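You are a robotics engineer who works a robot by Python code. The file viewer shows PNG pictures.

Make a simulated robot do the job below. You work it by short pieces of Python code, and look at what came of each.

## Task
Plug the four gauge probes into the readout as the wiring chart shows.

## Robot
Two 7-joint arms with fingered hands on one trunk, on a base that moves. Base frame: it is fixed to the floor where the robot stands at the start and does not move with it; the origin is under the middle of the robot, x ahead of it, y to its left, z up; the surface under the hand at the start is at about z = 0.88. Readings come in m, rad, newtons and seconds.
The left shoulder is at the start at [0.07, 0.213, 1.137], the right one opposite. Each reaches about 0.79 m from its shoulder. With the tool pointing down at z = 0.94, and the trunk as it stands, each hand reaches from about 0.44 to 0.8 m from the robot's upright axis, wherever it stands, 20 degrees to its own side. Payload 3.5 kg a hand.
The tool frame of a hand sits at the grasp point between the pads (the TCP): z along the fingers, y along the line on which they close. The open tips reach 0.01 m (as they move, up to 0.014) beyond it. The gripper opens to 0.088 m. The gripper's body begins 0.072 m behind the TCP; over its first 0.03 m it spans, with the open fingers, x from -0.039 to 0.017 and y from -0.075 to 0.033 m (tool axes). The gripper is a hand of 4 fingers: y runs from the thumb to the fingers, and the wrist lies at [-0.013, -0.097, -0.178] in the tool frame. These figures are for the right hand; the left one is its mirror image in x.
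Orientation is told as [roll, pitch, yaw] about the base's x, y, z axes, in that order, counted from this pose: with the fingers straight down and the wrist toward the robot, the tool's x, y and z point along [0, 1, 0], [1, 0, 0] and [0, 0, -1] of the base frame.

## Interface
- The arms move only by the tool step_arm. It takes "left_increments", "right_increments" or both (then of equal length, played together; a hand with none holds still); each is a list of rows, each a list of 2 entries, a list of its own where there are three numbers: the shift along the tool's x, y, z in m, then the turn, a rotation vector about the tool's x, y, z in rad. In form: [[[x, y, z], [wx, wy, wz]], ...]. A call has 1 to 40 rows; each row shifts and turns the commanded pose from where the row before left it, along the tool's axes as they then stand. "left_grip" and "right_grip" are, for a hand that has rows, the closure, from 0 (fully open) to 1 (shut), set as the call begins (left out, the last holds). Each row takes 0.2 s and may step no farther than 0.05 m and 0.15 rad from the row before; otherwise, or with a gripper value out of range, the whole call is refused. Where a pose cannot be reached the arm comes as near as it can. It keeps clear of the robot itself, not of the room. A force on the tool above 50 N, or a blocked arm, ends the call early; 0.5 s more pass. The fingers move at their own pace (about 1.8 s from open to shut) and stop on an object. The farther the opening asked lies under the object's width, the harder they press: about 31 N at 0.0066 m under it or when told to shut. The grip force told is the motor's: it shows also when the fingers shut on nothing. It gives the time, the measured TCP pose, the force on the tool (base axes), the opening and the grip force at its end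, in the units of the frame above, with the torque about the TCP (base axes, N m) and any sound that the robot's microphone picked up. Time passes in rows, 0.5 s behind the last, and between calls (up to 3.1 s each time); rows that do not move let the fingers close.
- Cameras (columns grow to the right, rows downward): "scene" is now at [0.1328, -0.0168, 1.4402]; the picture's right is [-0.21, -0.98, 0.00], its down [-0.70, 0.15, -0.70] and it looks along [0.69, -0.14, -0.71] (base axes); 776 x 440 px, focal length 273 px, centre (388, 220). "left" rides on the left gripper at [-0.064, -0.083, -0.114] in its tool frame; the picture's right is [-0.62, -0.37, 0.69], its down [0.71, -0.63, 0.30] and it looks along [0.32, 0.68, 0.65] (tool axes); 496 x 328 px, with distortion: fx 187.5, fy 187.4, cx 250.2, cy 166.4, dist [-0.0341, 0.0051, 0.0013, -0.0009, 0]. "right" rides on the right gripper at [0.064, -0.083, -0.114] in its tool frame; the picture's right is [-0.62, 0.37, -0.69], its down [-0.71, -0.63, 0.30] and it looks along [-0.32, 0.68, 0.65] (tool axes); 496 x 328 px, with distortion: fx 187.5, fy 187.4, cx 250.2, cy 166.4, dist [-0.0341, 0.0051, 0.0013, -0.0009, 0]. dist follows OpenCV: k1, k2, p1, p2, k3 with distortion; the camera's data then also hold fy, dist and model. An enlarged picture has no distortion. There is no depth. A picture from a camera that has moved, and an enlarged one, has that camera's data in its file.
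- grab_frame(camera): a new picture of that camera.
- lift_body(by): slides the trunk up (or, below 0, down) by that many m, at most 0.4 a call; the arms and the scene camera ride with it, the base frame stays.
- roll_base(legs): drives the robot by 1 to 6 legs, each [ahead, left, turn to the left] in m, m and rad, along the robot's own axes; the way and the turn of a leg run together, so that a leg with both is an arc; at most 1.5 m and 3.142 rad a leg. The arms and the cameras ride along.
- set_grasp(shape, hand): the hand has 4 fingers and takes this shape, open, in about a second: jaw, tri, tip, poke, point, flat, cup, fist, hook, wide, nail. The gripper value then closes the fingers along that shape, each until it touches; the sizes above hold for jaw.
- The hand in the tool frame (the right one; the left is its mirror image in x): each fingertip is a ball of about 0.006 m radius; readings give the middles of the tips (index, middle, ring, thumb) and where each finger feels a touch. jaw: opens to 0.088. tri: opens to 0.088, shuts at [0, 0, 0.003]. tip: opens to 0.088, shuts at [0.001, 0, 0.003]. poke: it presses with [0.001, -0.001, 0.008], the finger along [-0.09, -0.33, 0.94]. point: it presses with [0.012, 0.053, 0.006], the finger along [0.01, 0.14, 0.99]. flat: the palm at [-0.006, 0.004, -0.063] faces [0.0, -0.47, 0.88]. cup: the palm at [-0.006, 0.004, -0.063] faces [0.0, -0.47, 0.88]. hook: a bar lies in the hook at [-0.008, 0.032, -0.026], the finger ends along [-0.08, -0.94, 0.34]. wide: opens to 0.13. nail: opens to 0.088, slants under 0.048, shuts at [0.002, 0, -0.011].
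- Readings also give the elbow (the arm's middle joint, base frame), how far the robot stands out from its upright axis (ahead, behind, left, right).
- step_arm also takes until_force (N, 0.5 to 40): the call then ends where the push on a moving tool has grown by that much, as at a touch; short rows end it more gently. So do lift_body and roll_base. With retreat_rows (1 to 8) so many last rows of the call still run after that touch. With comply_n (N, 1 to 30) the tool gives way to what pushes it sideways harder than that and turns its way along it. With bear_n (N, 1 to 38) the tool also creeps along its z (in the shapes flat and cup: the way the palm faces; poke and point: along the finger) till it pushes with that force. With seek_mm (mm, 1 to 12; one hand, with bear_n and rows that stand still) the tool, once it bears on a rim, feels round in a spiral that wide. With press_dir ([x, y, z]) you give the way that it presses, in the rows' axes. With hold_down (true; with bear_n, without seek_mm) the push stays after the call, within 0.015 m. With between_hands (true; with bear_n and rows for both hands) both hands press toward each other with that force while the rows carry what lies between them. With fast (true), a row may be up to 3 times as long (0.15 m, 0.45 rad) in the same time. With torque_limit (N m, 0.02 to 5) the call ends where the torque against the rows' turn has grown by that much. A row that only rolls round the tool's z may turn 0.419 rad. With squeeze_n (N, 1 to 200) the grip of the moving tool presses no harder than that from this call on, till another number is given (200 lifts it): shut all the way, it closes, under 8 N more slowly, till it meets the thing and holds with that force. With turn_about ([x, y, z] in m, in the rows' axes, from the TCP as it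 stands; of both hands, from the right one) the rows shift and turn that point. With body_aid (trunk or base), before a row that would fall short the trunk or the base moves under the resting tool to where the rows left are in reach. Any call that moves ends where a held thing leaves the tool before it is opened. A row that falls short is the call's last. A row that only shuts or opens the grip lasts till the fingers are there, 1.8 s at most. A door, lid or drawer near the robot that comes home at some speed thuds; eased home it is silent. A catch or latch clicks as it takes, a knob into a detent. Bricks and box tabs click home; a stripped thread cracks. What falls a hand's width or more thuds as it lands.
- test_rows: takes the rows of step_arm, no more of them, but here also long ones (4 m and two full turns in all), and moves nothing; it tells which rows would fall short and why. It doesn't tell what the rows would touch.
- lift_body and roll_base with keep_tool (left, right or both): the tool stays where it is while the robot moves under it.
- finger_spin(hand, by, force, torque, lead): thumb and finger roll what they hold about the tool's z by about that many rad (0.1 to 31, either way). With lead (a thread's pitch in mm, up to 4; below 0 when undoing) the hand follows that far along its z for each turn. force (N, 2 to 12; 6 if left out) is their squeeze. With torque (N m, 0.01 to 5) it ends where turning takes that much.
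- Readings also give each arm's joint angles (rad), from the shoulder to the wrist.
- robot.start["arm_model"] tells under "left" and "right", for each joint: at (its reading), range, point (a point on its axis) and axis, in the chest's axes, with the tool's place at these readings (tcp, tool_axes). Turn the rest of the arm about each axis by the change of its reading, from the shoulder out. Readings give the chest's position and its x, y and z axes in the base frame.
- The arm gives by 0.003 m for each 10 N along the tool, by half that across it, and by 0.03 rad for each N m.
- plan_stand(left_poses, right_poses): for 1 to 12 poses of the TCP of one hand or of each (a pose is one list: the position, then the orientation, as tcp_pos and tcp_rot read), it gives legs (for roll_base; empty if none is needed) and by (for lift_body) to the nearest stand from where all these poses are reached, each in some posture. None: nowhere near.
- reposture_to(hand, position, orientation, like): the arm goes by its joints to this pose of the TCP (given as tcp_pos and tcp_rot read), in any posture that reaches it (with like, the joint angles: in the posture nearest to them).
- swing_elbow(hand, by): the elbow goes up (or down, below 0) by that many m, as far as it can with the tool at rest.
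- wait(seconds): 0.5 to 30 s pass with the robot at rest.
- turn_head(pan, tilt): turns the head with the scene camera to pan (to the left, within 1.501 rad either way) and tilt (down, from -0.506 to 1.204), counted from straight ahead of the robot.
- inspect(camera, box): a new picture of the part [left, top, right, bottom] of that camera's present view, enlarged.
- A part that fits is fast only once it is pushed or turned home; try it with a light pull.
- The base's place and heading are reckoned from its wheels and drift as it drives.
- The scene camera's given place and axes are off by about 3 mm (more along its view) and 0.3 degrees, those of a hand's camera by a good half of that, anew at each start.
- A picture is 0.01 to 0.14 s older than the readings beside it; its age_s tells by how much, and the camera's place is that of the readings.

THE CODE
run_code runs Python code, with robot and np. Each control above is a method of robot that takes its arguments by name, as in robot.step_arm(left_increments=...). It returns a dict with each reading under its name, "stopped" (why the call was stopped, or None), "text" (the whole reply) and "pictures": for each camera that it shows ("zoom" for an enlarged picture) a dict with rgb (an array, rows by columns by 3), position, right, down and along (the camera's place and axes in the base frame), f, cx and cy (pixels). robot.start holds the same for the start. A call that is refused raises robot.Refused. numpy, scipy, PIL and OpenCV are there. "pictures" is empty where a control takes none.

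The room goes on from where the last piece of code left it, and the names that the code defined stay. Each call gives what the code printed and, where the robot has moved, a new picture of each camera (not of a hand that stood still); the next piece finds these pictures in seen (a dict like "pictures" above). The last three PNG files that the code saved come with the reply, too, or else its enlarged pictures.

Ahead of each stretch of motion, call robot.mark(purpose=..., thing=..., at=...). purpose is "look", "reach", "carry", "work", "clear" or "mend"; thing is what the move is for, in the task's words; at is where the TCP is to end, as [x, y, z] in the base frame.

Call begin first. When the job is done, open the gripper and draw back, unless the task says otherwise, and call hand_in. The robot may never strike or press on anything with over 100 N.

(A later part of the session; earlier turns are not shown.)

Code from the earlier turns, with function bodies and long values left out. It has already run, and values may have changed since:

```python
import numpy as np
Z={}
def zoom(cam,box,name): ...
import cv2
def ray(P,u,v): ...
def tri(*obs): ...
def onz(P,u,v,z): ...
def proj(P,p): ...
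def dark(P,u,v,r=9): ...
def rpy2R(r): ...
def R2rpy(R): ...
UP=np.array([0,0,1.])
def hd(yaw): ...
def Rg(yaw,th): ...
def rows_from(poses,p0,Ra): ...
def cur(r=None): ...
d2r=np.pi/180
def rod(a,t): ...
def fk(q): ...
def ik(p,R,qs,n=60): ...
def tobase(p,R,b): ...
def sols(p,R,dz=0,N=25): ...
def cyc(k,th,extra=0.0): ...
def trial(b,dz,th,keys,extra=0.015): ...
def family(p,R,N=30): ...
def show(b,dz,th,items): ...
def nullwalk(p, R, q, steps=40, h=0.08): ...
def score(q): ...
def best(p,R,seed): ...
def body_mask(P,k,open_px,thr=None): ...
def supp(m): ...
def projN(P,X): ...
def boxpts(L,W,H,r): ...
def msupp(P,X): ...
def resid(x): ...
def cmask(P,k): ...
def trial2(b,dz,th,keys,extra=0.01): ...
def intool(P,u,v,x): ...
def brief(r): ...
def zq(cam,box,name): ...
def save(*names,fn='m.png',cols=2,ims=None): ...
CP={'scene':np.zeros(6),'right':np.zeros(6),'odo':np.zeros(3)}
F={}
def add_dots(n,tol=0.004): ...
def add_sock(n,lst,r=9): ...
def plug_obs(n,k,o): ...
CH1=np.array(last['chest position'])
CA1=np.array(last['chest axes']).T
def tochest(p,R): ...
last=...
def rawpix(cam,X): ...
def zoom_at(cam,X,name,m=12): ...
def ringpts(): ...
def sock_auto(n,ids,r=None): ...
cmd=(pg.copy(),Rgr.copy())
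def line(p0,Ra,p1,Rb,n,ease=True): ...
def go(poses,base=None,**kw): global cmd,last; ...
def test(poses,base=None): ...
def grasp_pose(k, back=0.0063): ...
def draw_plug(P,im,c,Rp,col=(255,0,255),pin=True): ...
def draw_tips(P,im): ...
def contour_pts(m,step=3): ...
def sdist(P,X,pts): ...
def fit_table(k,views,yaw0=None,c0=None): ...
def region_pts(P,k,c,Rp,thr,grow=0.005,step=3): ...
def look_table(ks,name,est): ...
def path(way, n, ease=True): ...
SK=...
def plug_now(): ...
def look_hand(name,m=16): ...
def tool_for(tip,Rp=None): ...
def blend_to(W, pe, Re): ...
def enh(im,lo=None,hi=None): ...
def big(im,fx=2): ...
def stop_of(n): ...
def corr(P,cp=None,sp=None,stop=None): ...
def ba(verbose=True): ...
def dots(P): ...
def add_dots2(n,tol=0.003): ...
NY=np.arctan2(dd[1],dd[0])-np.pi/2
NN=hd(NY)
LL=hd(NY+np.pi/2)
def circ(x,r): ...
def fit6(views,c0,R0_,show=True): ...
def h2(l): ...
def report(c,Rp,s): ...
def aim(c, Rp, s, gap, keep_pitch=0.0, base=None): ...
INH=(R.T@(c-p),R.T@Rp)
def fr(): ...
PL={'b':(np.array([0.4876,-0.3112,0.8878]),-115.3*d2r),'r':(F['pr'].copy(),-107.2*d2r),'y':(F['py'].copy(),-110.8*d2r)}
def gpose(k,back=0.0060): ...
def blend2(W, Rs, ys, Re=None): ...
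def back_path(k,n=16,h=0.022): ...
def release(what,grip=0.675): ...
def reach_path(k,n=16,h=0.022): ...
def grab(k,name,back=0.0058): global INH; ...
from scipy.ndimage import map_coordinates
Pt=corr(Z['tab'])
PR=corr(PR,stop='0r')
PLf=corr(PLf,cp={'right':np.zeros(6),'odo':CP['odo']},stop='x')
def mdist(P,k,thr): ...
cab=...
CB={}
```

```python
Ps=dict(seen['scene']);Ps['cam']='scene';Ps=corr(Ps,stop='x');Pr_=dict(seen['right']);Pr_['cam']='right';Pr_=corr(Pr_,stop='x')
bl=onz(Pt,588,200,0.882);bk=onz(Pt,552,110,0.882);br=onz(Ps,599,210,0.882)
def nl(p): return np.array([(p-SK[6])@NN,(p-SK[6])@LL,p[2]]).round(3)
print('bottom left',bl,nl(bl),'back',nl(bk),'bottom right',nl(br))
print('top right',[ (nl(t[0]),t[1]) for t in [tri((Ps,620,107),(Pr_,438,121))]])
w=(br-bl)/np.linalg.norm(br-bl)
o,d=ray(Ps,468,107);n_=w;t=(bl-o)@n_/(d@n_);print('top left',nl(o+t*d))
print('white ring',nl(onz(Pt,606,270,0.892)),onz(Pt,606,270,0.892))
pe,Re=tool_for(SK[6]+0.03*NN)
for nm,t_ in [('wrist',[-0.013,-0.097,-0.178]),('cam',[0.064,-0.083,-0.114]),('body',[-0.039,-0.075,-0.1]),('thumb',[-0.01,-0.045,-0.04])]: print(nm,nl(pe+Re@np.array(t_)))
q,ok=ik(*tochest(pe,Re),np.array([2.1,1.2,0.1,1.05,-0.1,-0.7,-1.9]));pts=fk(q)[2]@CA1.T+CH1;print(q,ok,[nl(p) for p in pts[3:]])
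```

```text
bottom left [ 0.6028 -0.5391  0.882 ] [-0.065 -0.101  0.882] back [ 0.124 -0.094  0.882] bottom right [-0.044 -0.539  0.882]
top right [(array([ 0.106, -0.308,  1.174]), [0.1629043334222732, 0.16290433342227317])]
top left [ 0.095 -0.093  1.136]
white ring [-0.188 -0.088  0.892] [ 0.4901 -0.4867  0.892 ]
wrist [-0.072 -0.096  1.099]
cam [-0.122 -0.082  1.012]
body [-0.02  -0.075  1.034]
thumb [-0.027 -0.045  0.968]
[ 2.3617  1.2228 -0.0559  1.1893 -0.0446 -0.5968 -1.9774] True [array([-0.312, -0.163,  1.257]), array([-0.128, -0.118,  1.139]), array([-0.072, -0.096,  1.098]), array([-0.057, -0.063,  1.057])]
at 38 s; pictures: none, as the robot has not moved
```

```python
def carry_path(k,s,n=20,zm=0.962,gap=0.015):
    p0_,R0_=cmd;y=PL[k][1]
    pe,Re=tool_for(SK[s]-gap*NN);pre=pe-0.028*NN+0.013*UP
    m=(p0_+pre)/2;m[2]=zm
    return blend_to(path([(p0_,y),(p0_+0.022*UP,y+1*d2r),(m,(y+NY)/2-3*d2r),(pre,NY-8*d2r),(pe,NY)],n),pe,Re)
W=carry_path('b',6,22);print(np.linalg.norm(np.array(rows_from(W,*cmd)),axis=2).max(0));test(W+[(W[-1][0]+0.05*NN,W[-1][1])])
robot.mark(purpose='carry',thing='probe C plug (blue)',at=list(map(float,W[-1][0])))
go(W)
def look_pin(name,s):
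    c,Rp=plug_now()
    zoom_at('right',[c+0.046*Rp[:,0],SK[s]],name+'pin',16);zoom_at('right',[c-0.026*Rp[:,0],c-0.005*Rp[:,0]],name+'rear',18);zoom_at('scene',[c-0.026*Rp[:,0],c+0.016*Rp[:,0]],name+'body',7)
    zoom_at('scene',[F['s1'],F['s6'],F['s3']-0.12*NN],name+'s',8)
    save(ims=[big(enh(Z[name+'pin']['rgb'])),big(enh(Z[name+'rear']['rgb']))],fn='m1.png',cols=1);save(ims=[big(enh(Z[name+'body']['rgb']))],fn='m2.png');save(name+'s',fn='m3.png')
look_pin('16',6);report(*plug_now(),6)
```

```text
[0.0158 0.1271]
every row is in reach
target [ 0.6334 -0.4431  0.9269] err mm [2.2 0.5 0.8] rot err deg [0.01 0.36 0.33]
stopped: None
  t 44.0
  right_tcp_pos [0.6356, -0.4426, 0.9277]
  right_tcp_rot [-0.347, 0.004, 1.236]
  right_force [0.1, 0.4, 0.5]
  right_moment [0.02, -0.01, -0.03]
  right_grip_width 0.0078
  right_grip_force 30.8
  right_fingertips [[0.0014, 0.0112, 0.002], [-0.008, 0.0057, 0.0021], [-0.0212, -0.0025, -0.055], [0.0076, -0.0089, 0.002]]
  right_joint angles [2.506, 1.025, -0.545, 1.438, -0.466, -0.414, -1.735]
  right_elbow [0.3496, -0.4947, 1.3041]
  chest position [-0.0244, -0.1627, 1.2082]
  robot x, y, heading [-0.0278, -0.1596, 0.499]
  * right_touch [[0.0015, 0.0107, 0.002], [-0.0049, 0.0045, 0.0058], None, [0.0069, -0.0059, 0.0021]]
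  * right joints allow a turn about the tool's z of [1.571, -2.793]
tip: gap 13.1 left 1.4 up 0.5 mm; yaw 0.3 pitch(up) -0.3 roll -0.1
at 44 s; pictures: scene, right, m1.png, m2.png, m3.png
```

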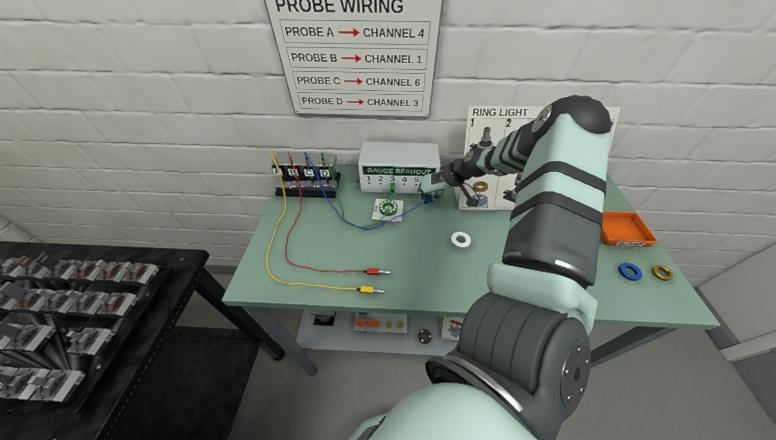

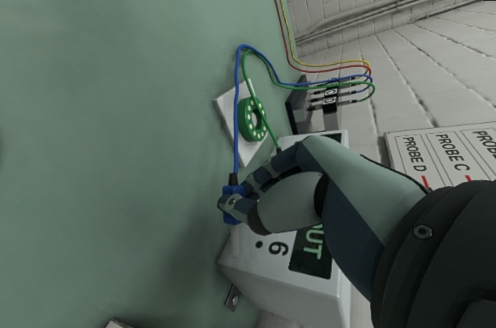

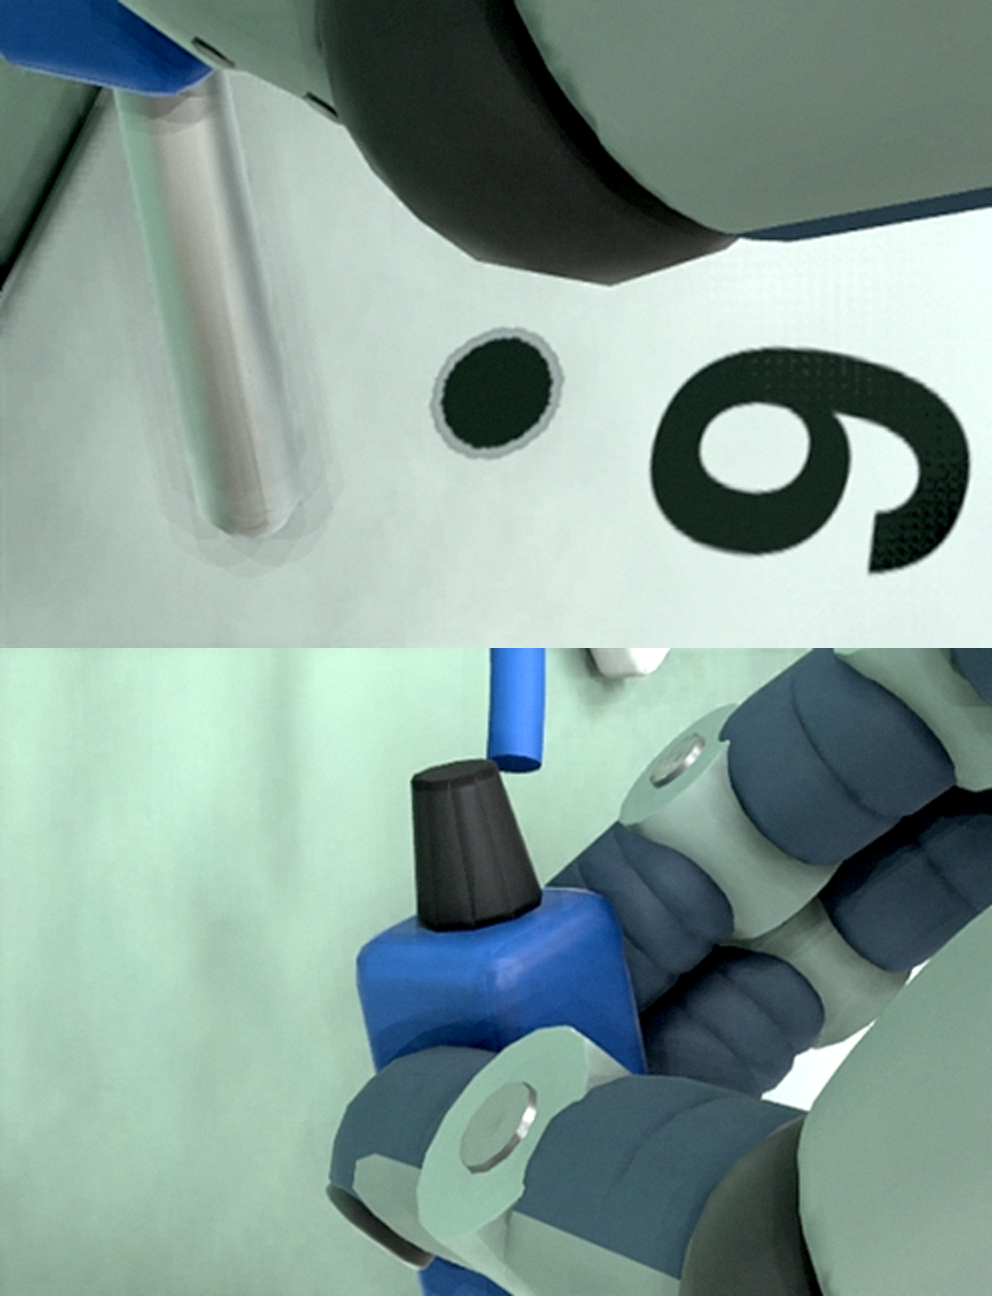

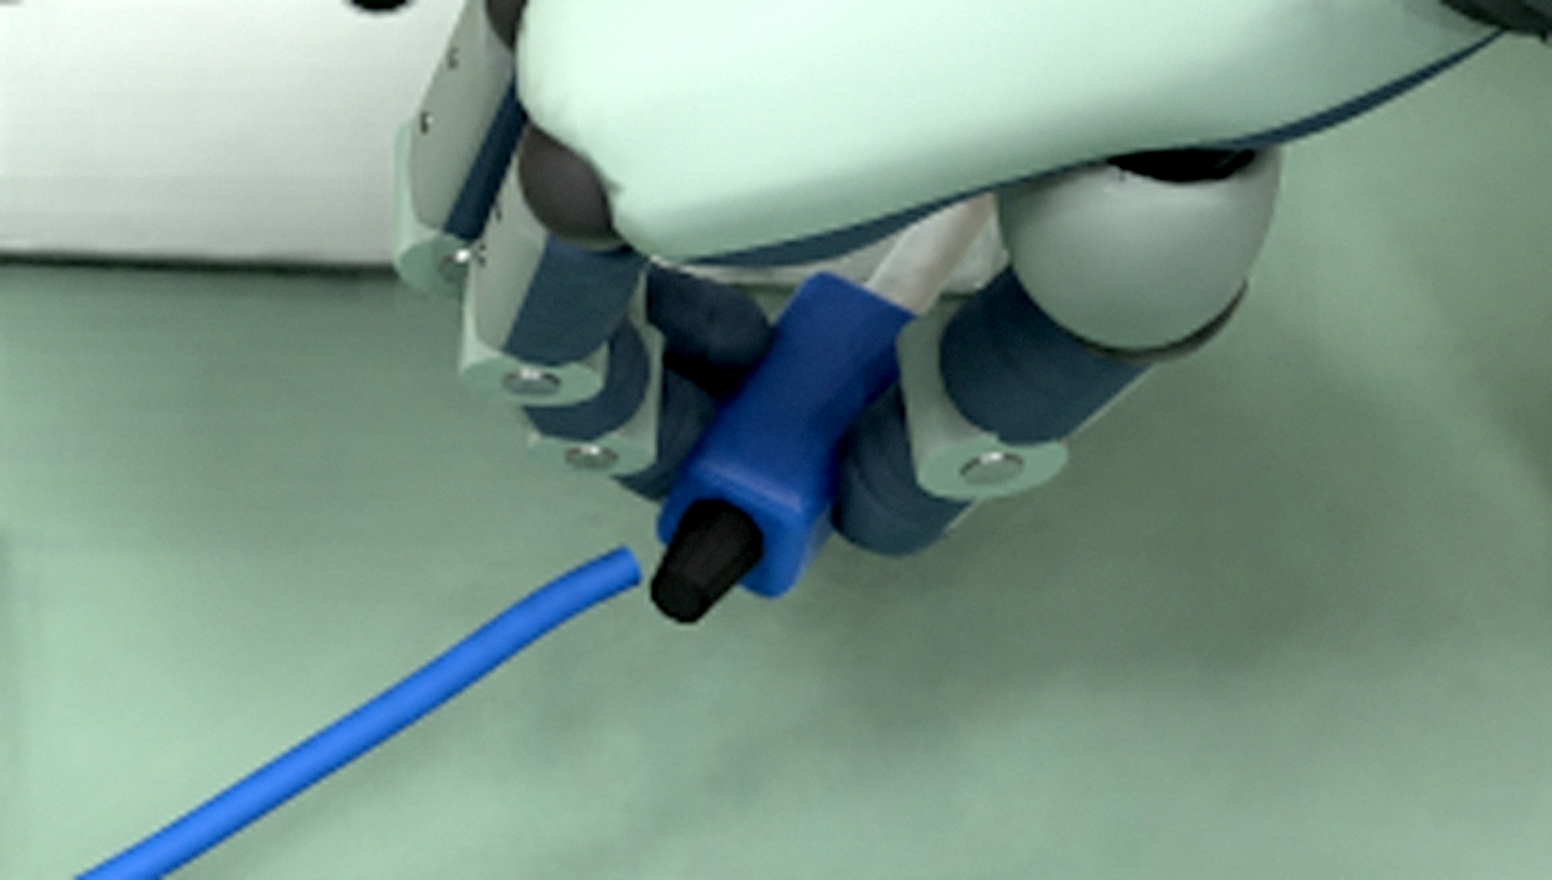

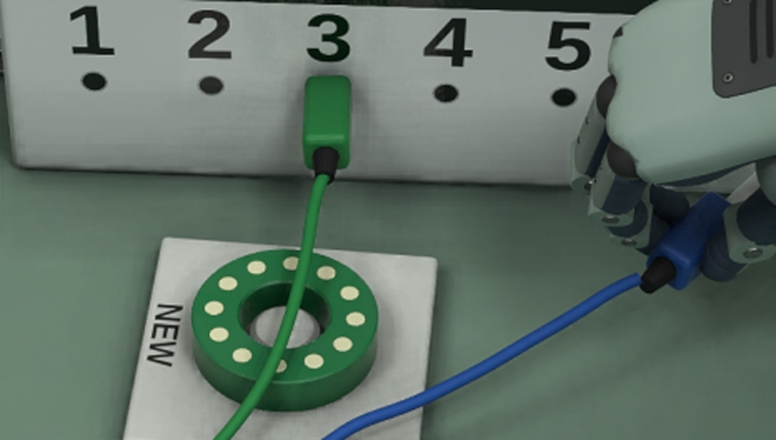

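```python
robot.mark(purpose='mend',thing='probe C plug (blue)',at=list(map(float,cmd[0])))
go([cmd]*3,right_grip=1.0,squeeze_n=14)
look_pin('17',6)
```

```text
target [ 0.6334 -0.4431  0.9269] err mm [1.9 0.6 0.3] rot err deg [0.01 0.36 0.33]
stopped: None
  t 45.1
  right_tcp_pos [0.6353, -0.4425, 0.9272]
  right_tcp_rot [-0.347, 0.004, 1.236]
  right_force [0.1, 0.3, 0.4]
  right_moment [0.03, -0.01, -0.01]
  right_grip_width 0.0082
  right_grip_force 14.1
  right_fingertips [[0.0066, 0.0089, 0.0022], [-0.0098, 0.0116, 0.0042], [-0.0212, -0.0025, -0.055], [-0.0053, -0.0108, 0.0016]]
  right_joint angles [2.505, 1.025, -0.545, 1.438, -0.468, -0.414, -1.735]
  right_elbow [0.3494, -0.4941, 1.3081]
  chest position [-0.0243, -0.1627, 1.2082]
  robot x, y, heading [-0.0278, -0.1596, 0.499]
  * left_mean force [-0.13, 0.0, 0.03]
  * right_mean force [0.08, -0.06, 0.01]
  * right_touch [[0.0067, 0.0049, 0.0017], [-0.0101, 0.0091, 0.0041], None, [-0.004, -0.0066, 0.0027]]
  * right joints allow a turn about the tool's z of [1.571, -2.793]
at 45 s; pictures: scene, m1.png, m2.png, m3.png
```

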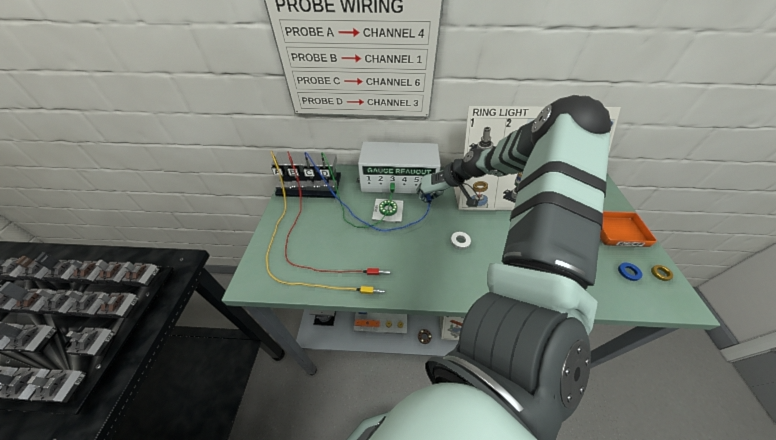

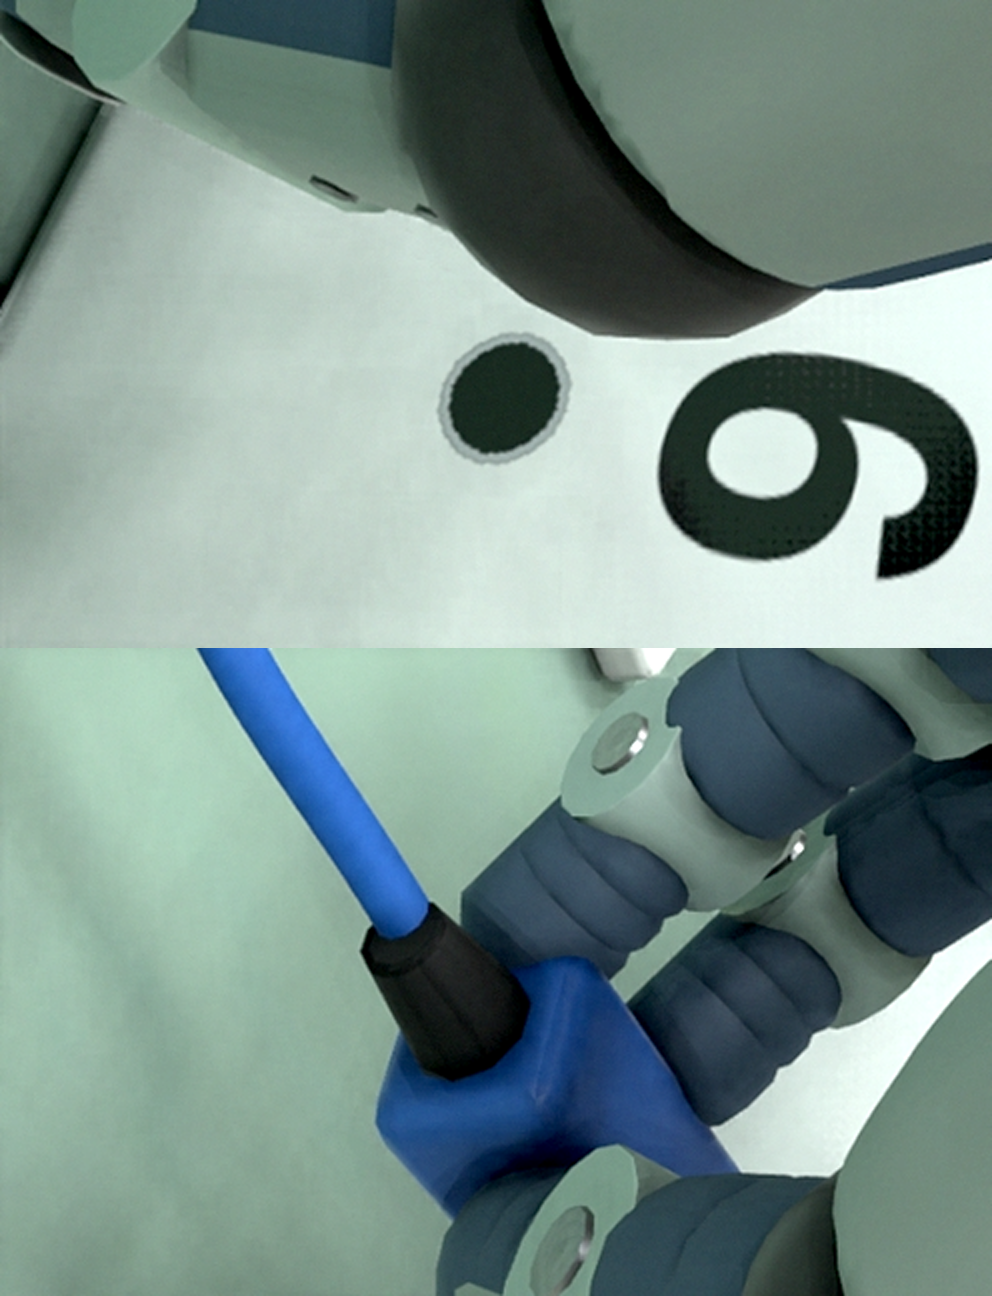

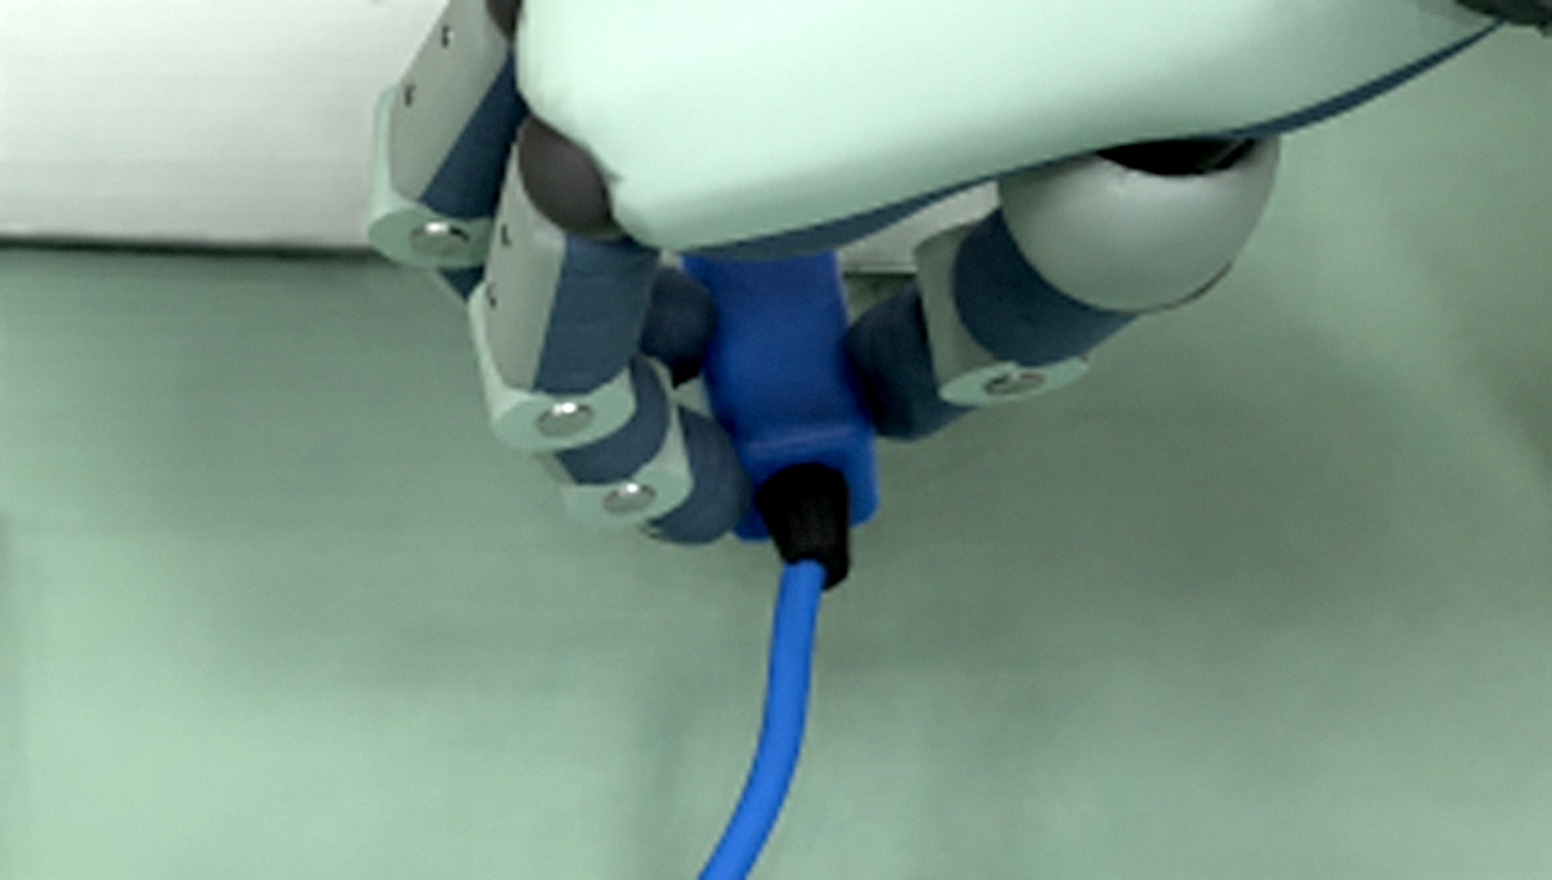

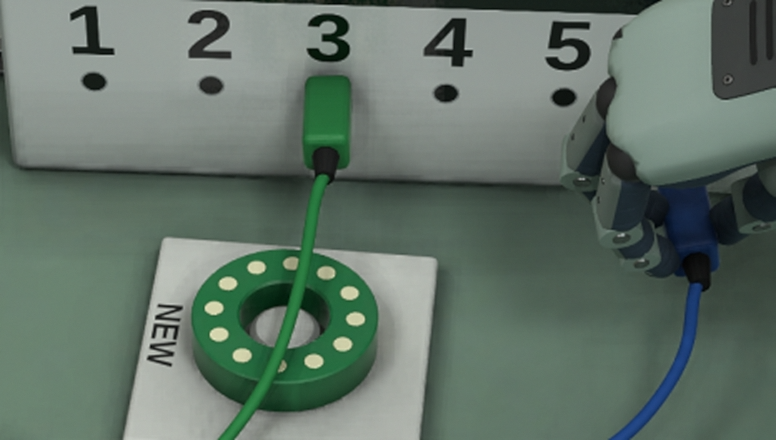

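```python
last=robot.wait(seconds=0.5);brief(last)
look_pin('18',6)
```

```text
stopped: None
  t 45.8
  right_tcp_pos [0.6353, -0.4425, 0.9273]
  right_tcp_rot [-0.347, 0.004, 1.236]
  right_force [0.4, -0.3, -0.6]
  right_moment [-0.02, 0.01, 0.05]
  right_grip_width 0.0086
  right_grip_force 14.0
  right_fingertips [[0.0066, 0.0089, 0.0022], [-0.0092, 0.0123, 0.0042], [-0.0212, -0.0025, -0.055], [-0.0042, -0.0106, 0.0027]]
  right_joint angles [2.505, 1.025, -0.545, 1.438, -0.468, -0.414, -1.735]
  right_elbow [0.3494, -0.4941, 1.3081]
  chest position [-0.0243, -0.1627, 1.2082]
  robot x, y, heading [-0.0278, -0.1596, 0.499]
  * left_mean force [-0.12, 0.01, -0.05]
  * right_mean force [0.42, 0.01, 0.08]
  * right_touch [[0.0072, 0.007, 0.0019], [-0.0103, 0.0086, 0.0042], None, [-0.0033, -0.0072, 0.0036]]
at 46 s; pictures: scene, m1.png, m2.png, m3.png
```

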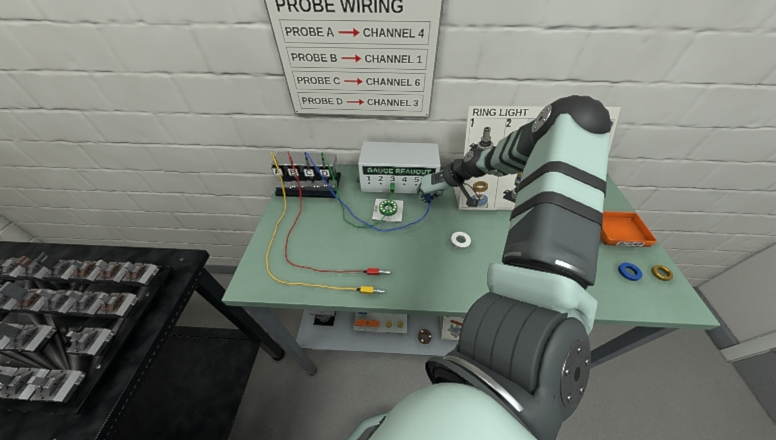

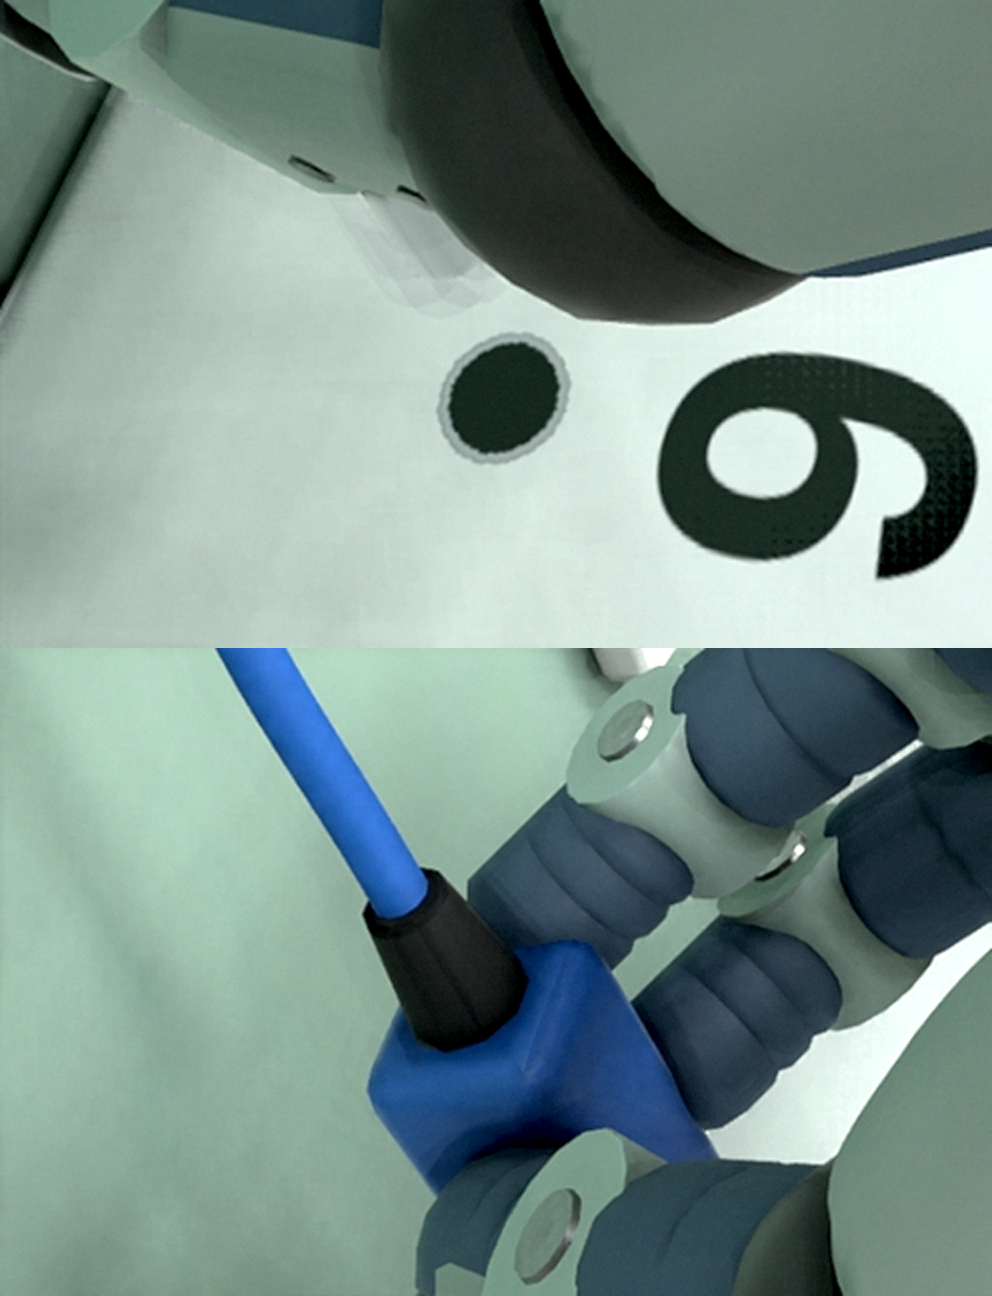

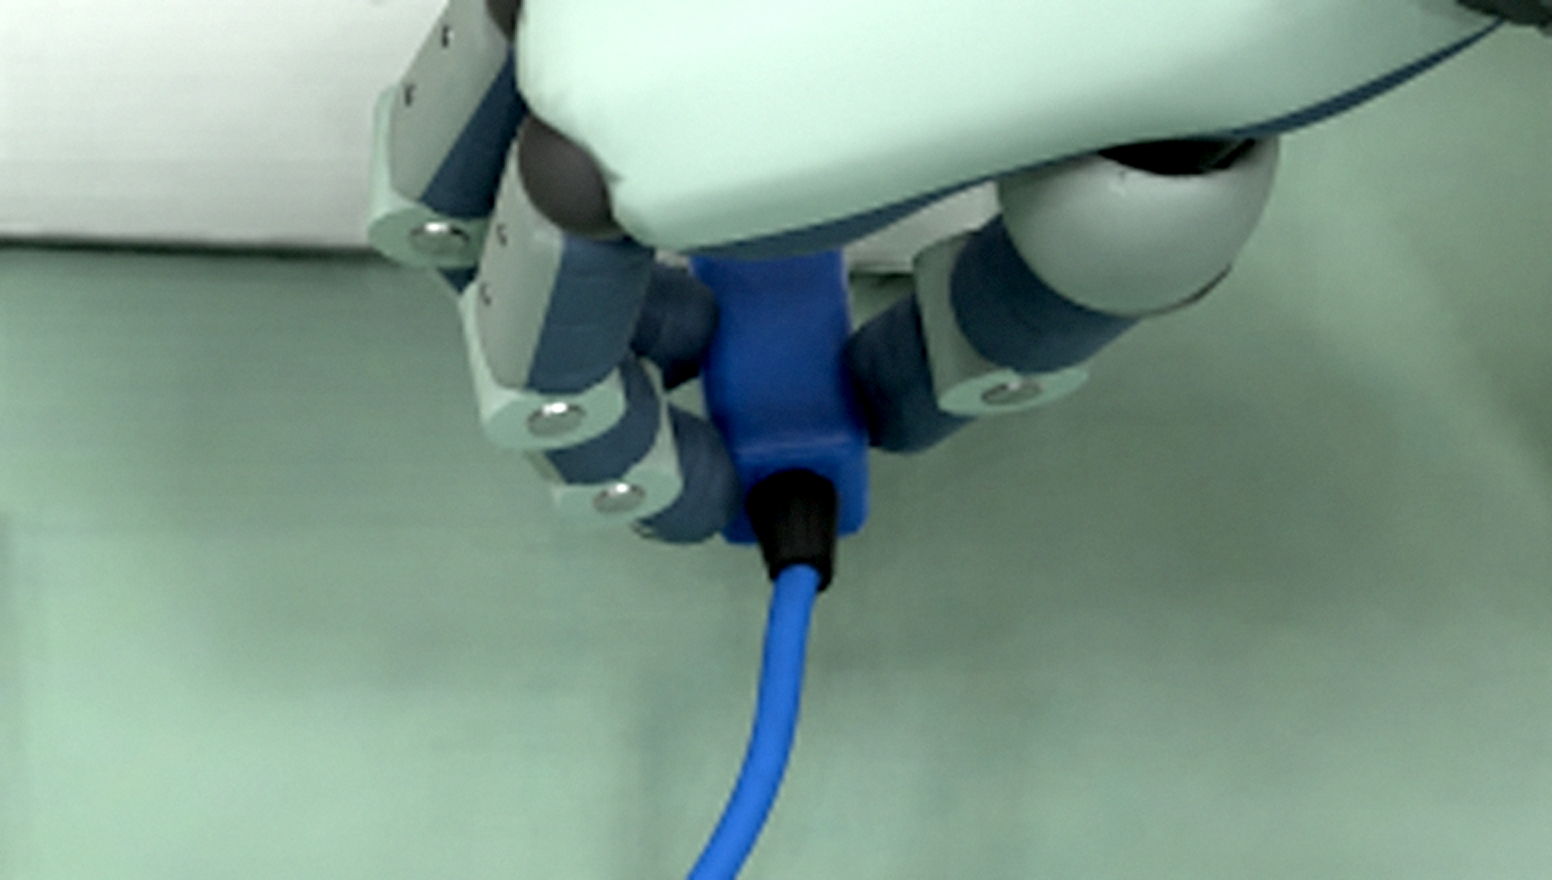

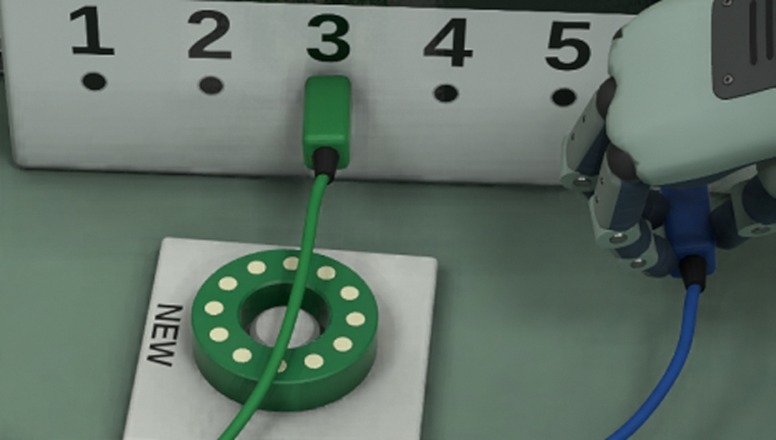

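```python
last=robot.wait(seconds=1.5);brief(last)
look_pin('19',6)
```

```text
stopped: None
  t 47.2
  right_tcp_pos [0.6353, -0.4425, 0.9273]
  right_tcp_rot [-0.347, 0.004, 1.236]
  right_force [0.4, -0.9, -0.2]
  right_moment [-0.03, -0.02, -0.03]
  right_grip_width 0.0088
  right_grip_force 13.5
  right_fingertips [[0.0061, 0.0101, 0.0025], [-0.0088, 0.0109, 0.004], [-0.0212, -0.0025, -0.055], [-0.0024, -0.0109, 0.0029]]
  right_joint angles [2.505, 1.025, -0.545, 1.438, -0.468, -0.414, -1.735]
  right_elbow [0.3494, -0.4941, 1.3081]
  chest position [-0.0243, -0.1627, 1.2082]
  robot x, y, heading [-0.0278, -0.1596, 0.499]
  * left_mean force [0.01, 0.04, 0.04]
  * right_mean force [0.22, 0.19, -0.39]
  * right_touch [[0.0067, 0.0084, 0.0018], [-0.0086, 0.0082, 0.0032], None, [-0.002, -0.0078, 0.0033]]
at 47 s; pictures: scene, m1.png, m2.png, m3.png
```

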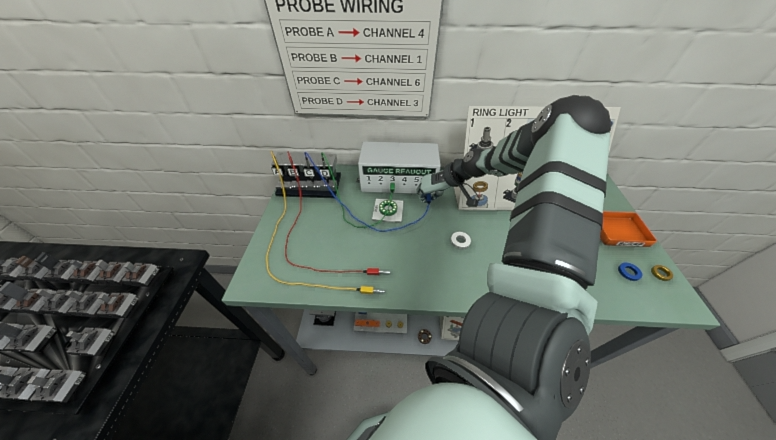

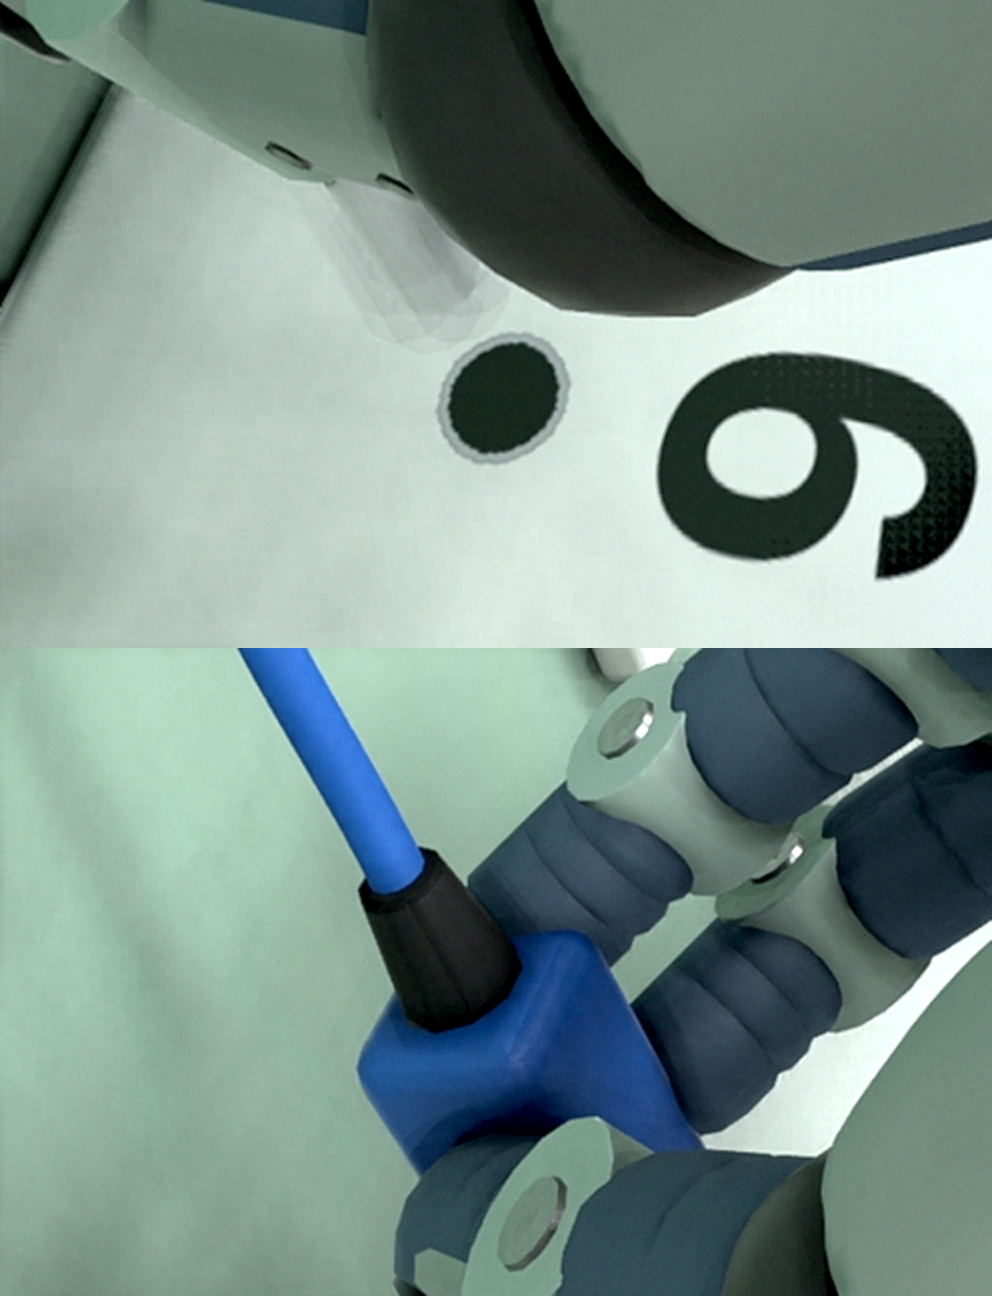

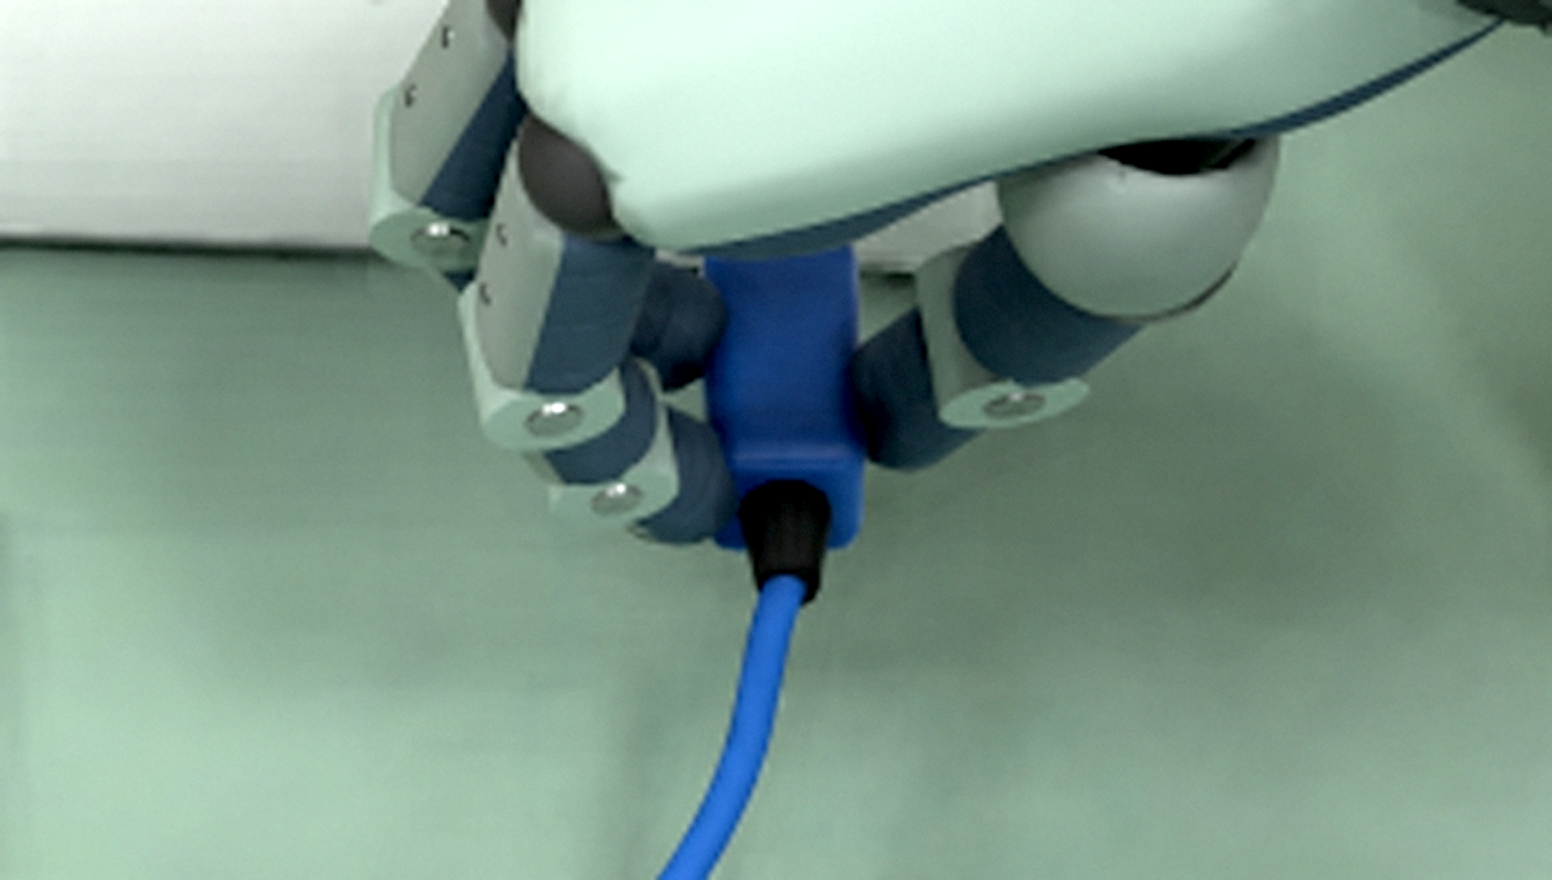

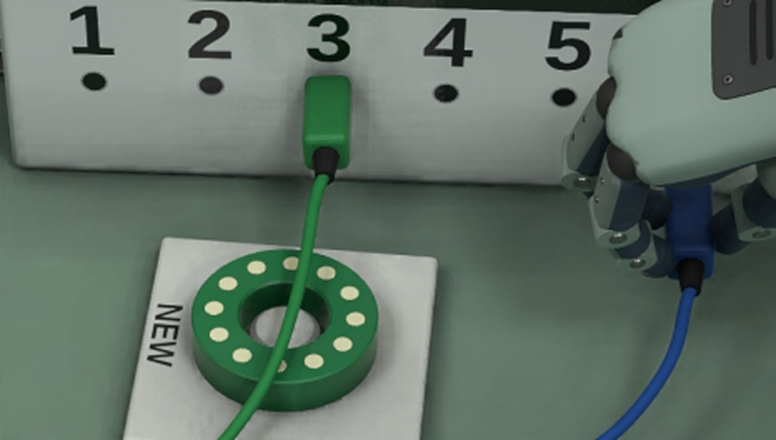

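```python
def body_edge(P,k,c,Rp,thr,step=4):
    pts=region_pts(P,k,c,Rp,thr,grow=0.003,step=step);return pts
def local_cam(name,s,scene_ids):
    # tie this stop's cameras to the sockets
    u,v,a=None,None,None
    sock_auto(name+'pin',[s]);sock_auto(name+'s',scene_ids)
    ba(False)
look_pin('20',6)
for t_ in ('pin','rear','body'): print(t_,np.abs(Z['20'+t_]['rgb'].astype(float)-Z['19'+t_]['rgb']).mean(), Z['20'+t_]['cx'],Z['19'+t_]['cx'])
```

```text
pin 2.0852789393335986 176.6 176.6
rear 4.2251281859816805 354.0 354.0
body 0.7985814979693846 -260.0 -260.0
at 47 s; pictures: m1.png, m2.png, m3.png
```

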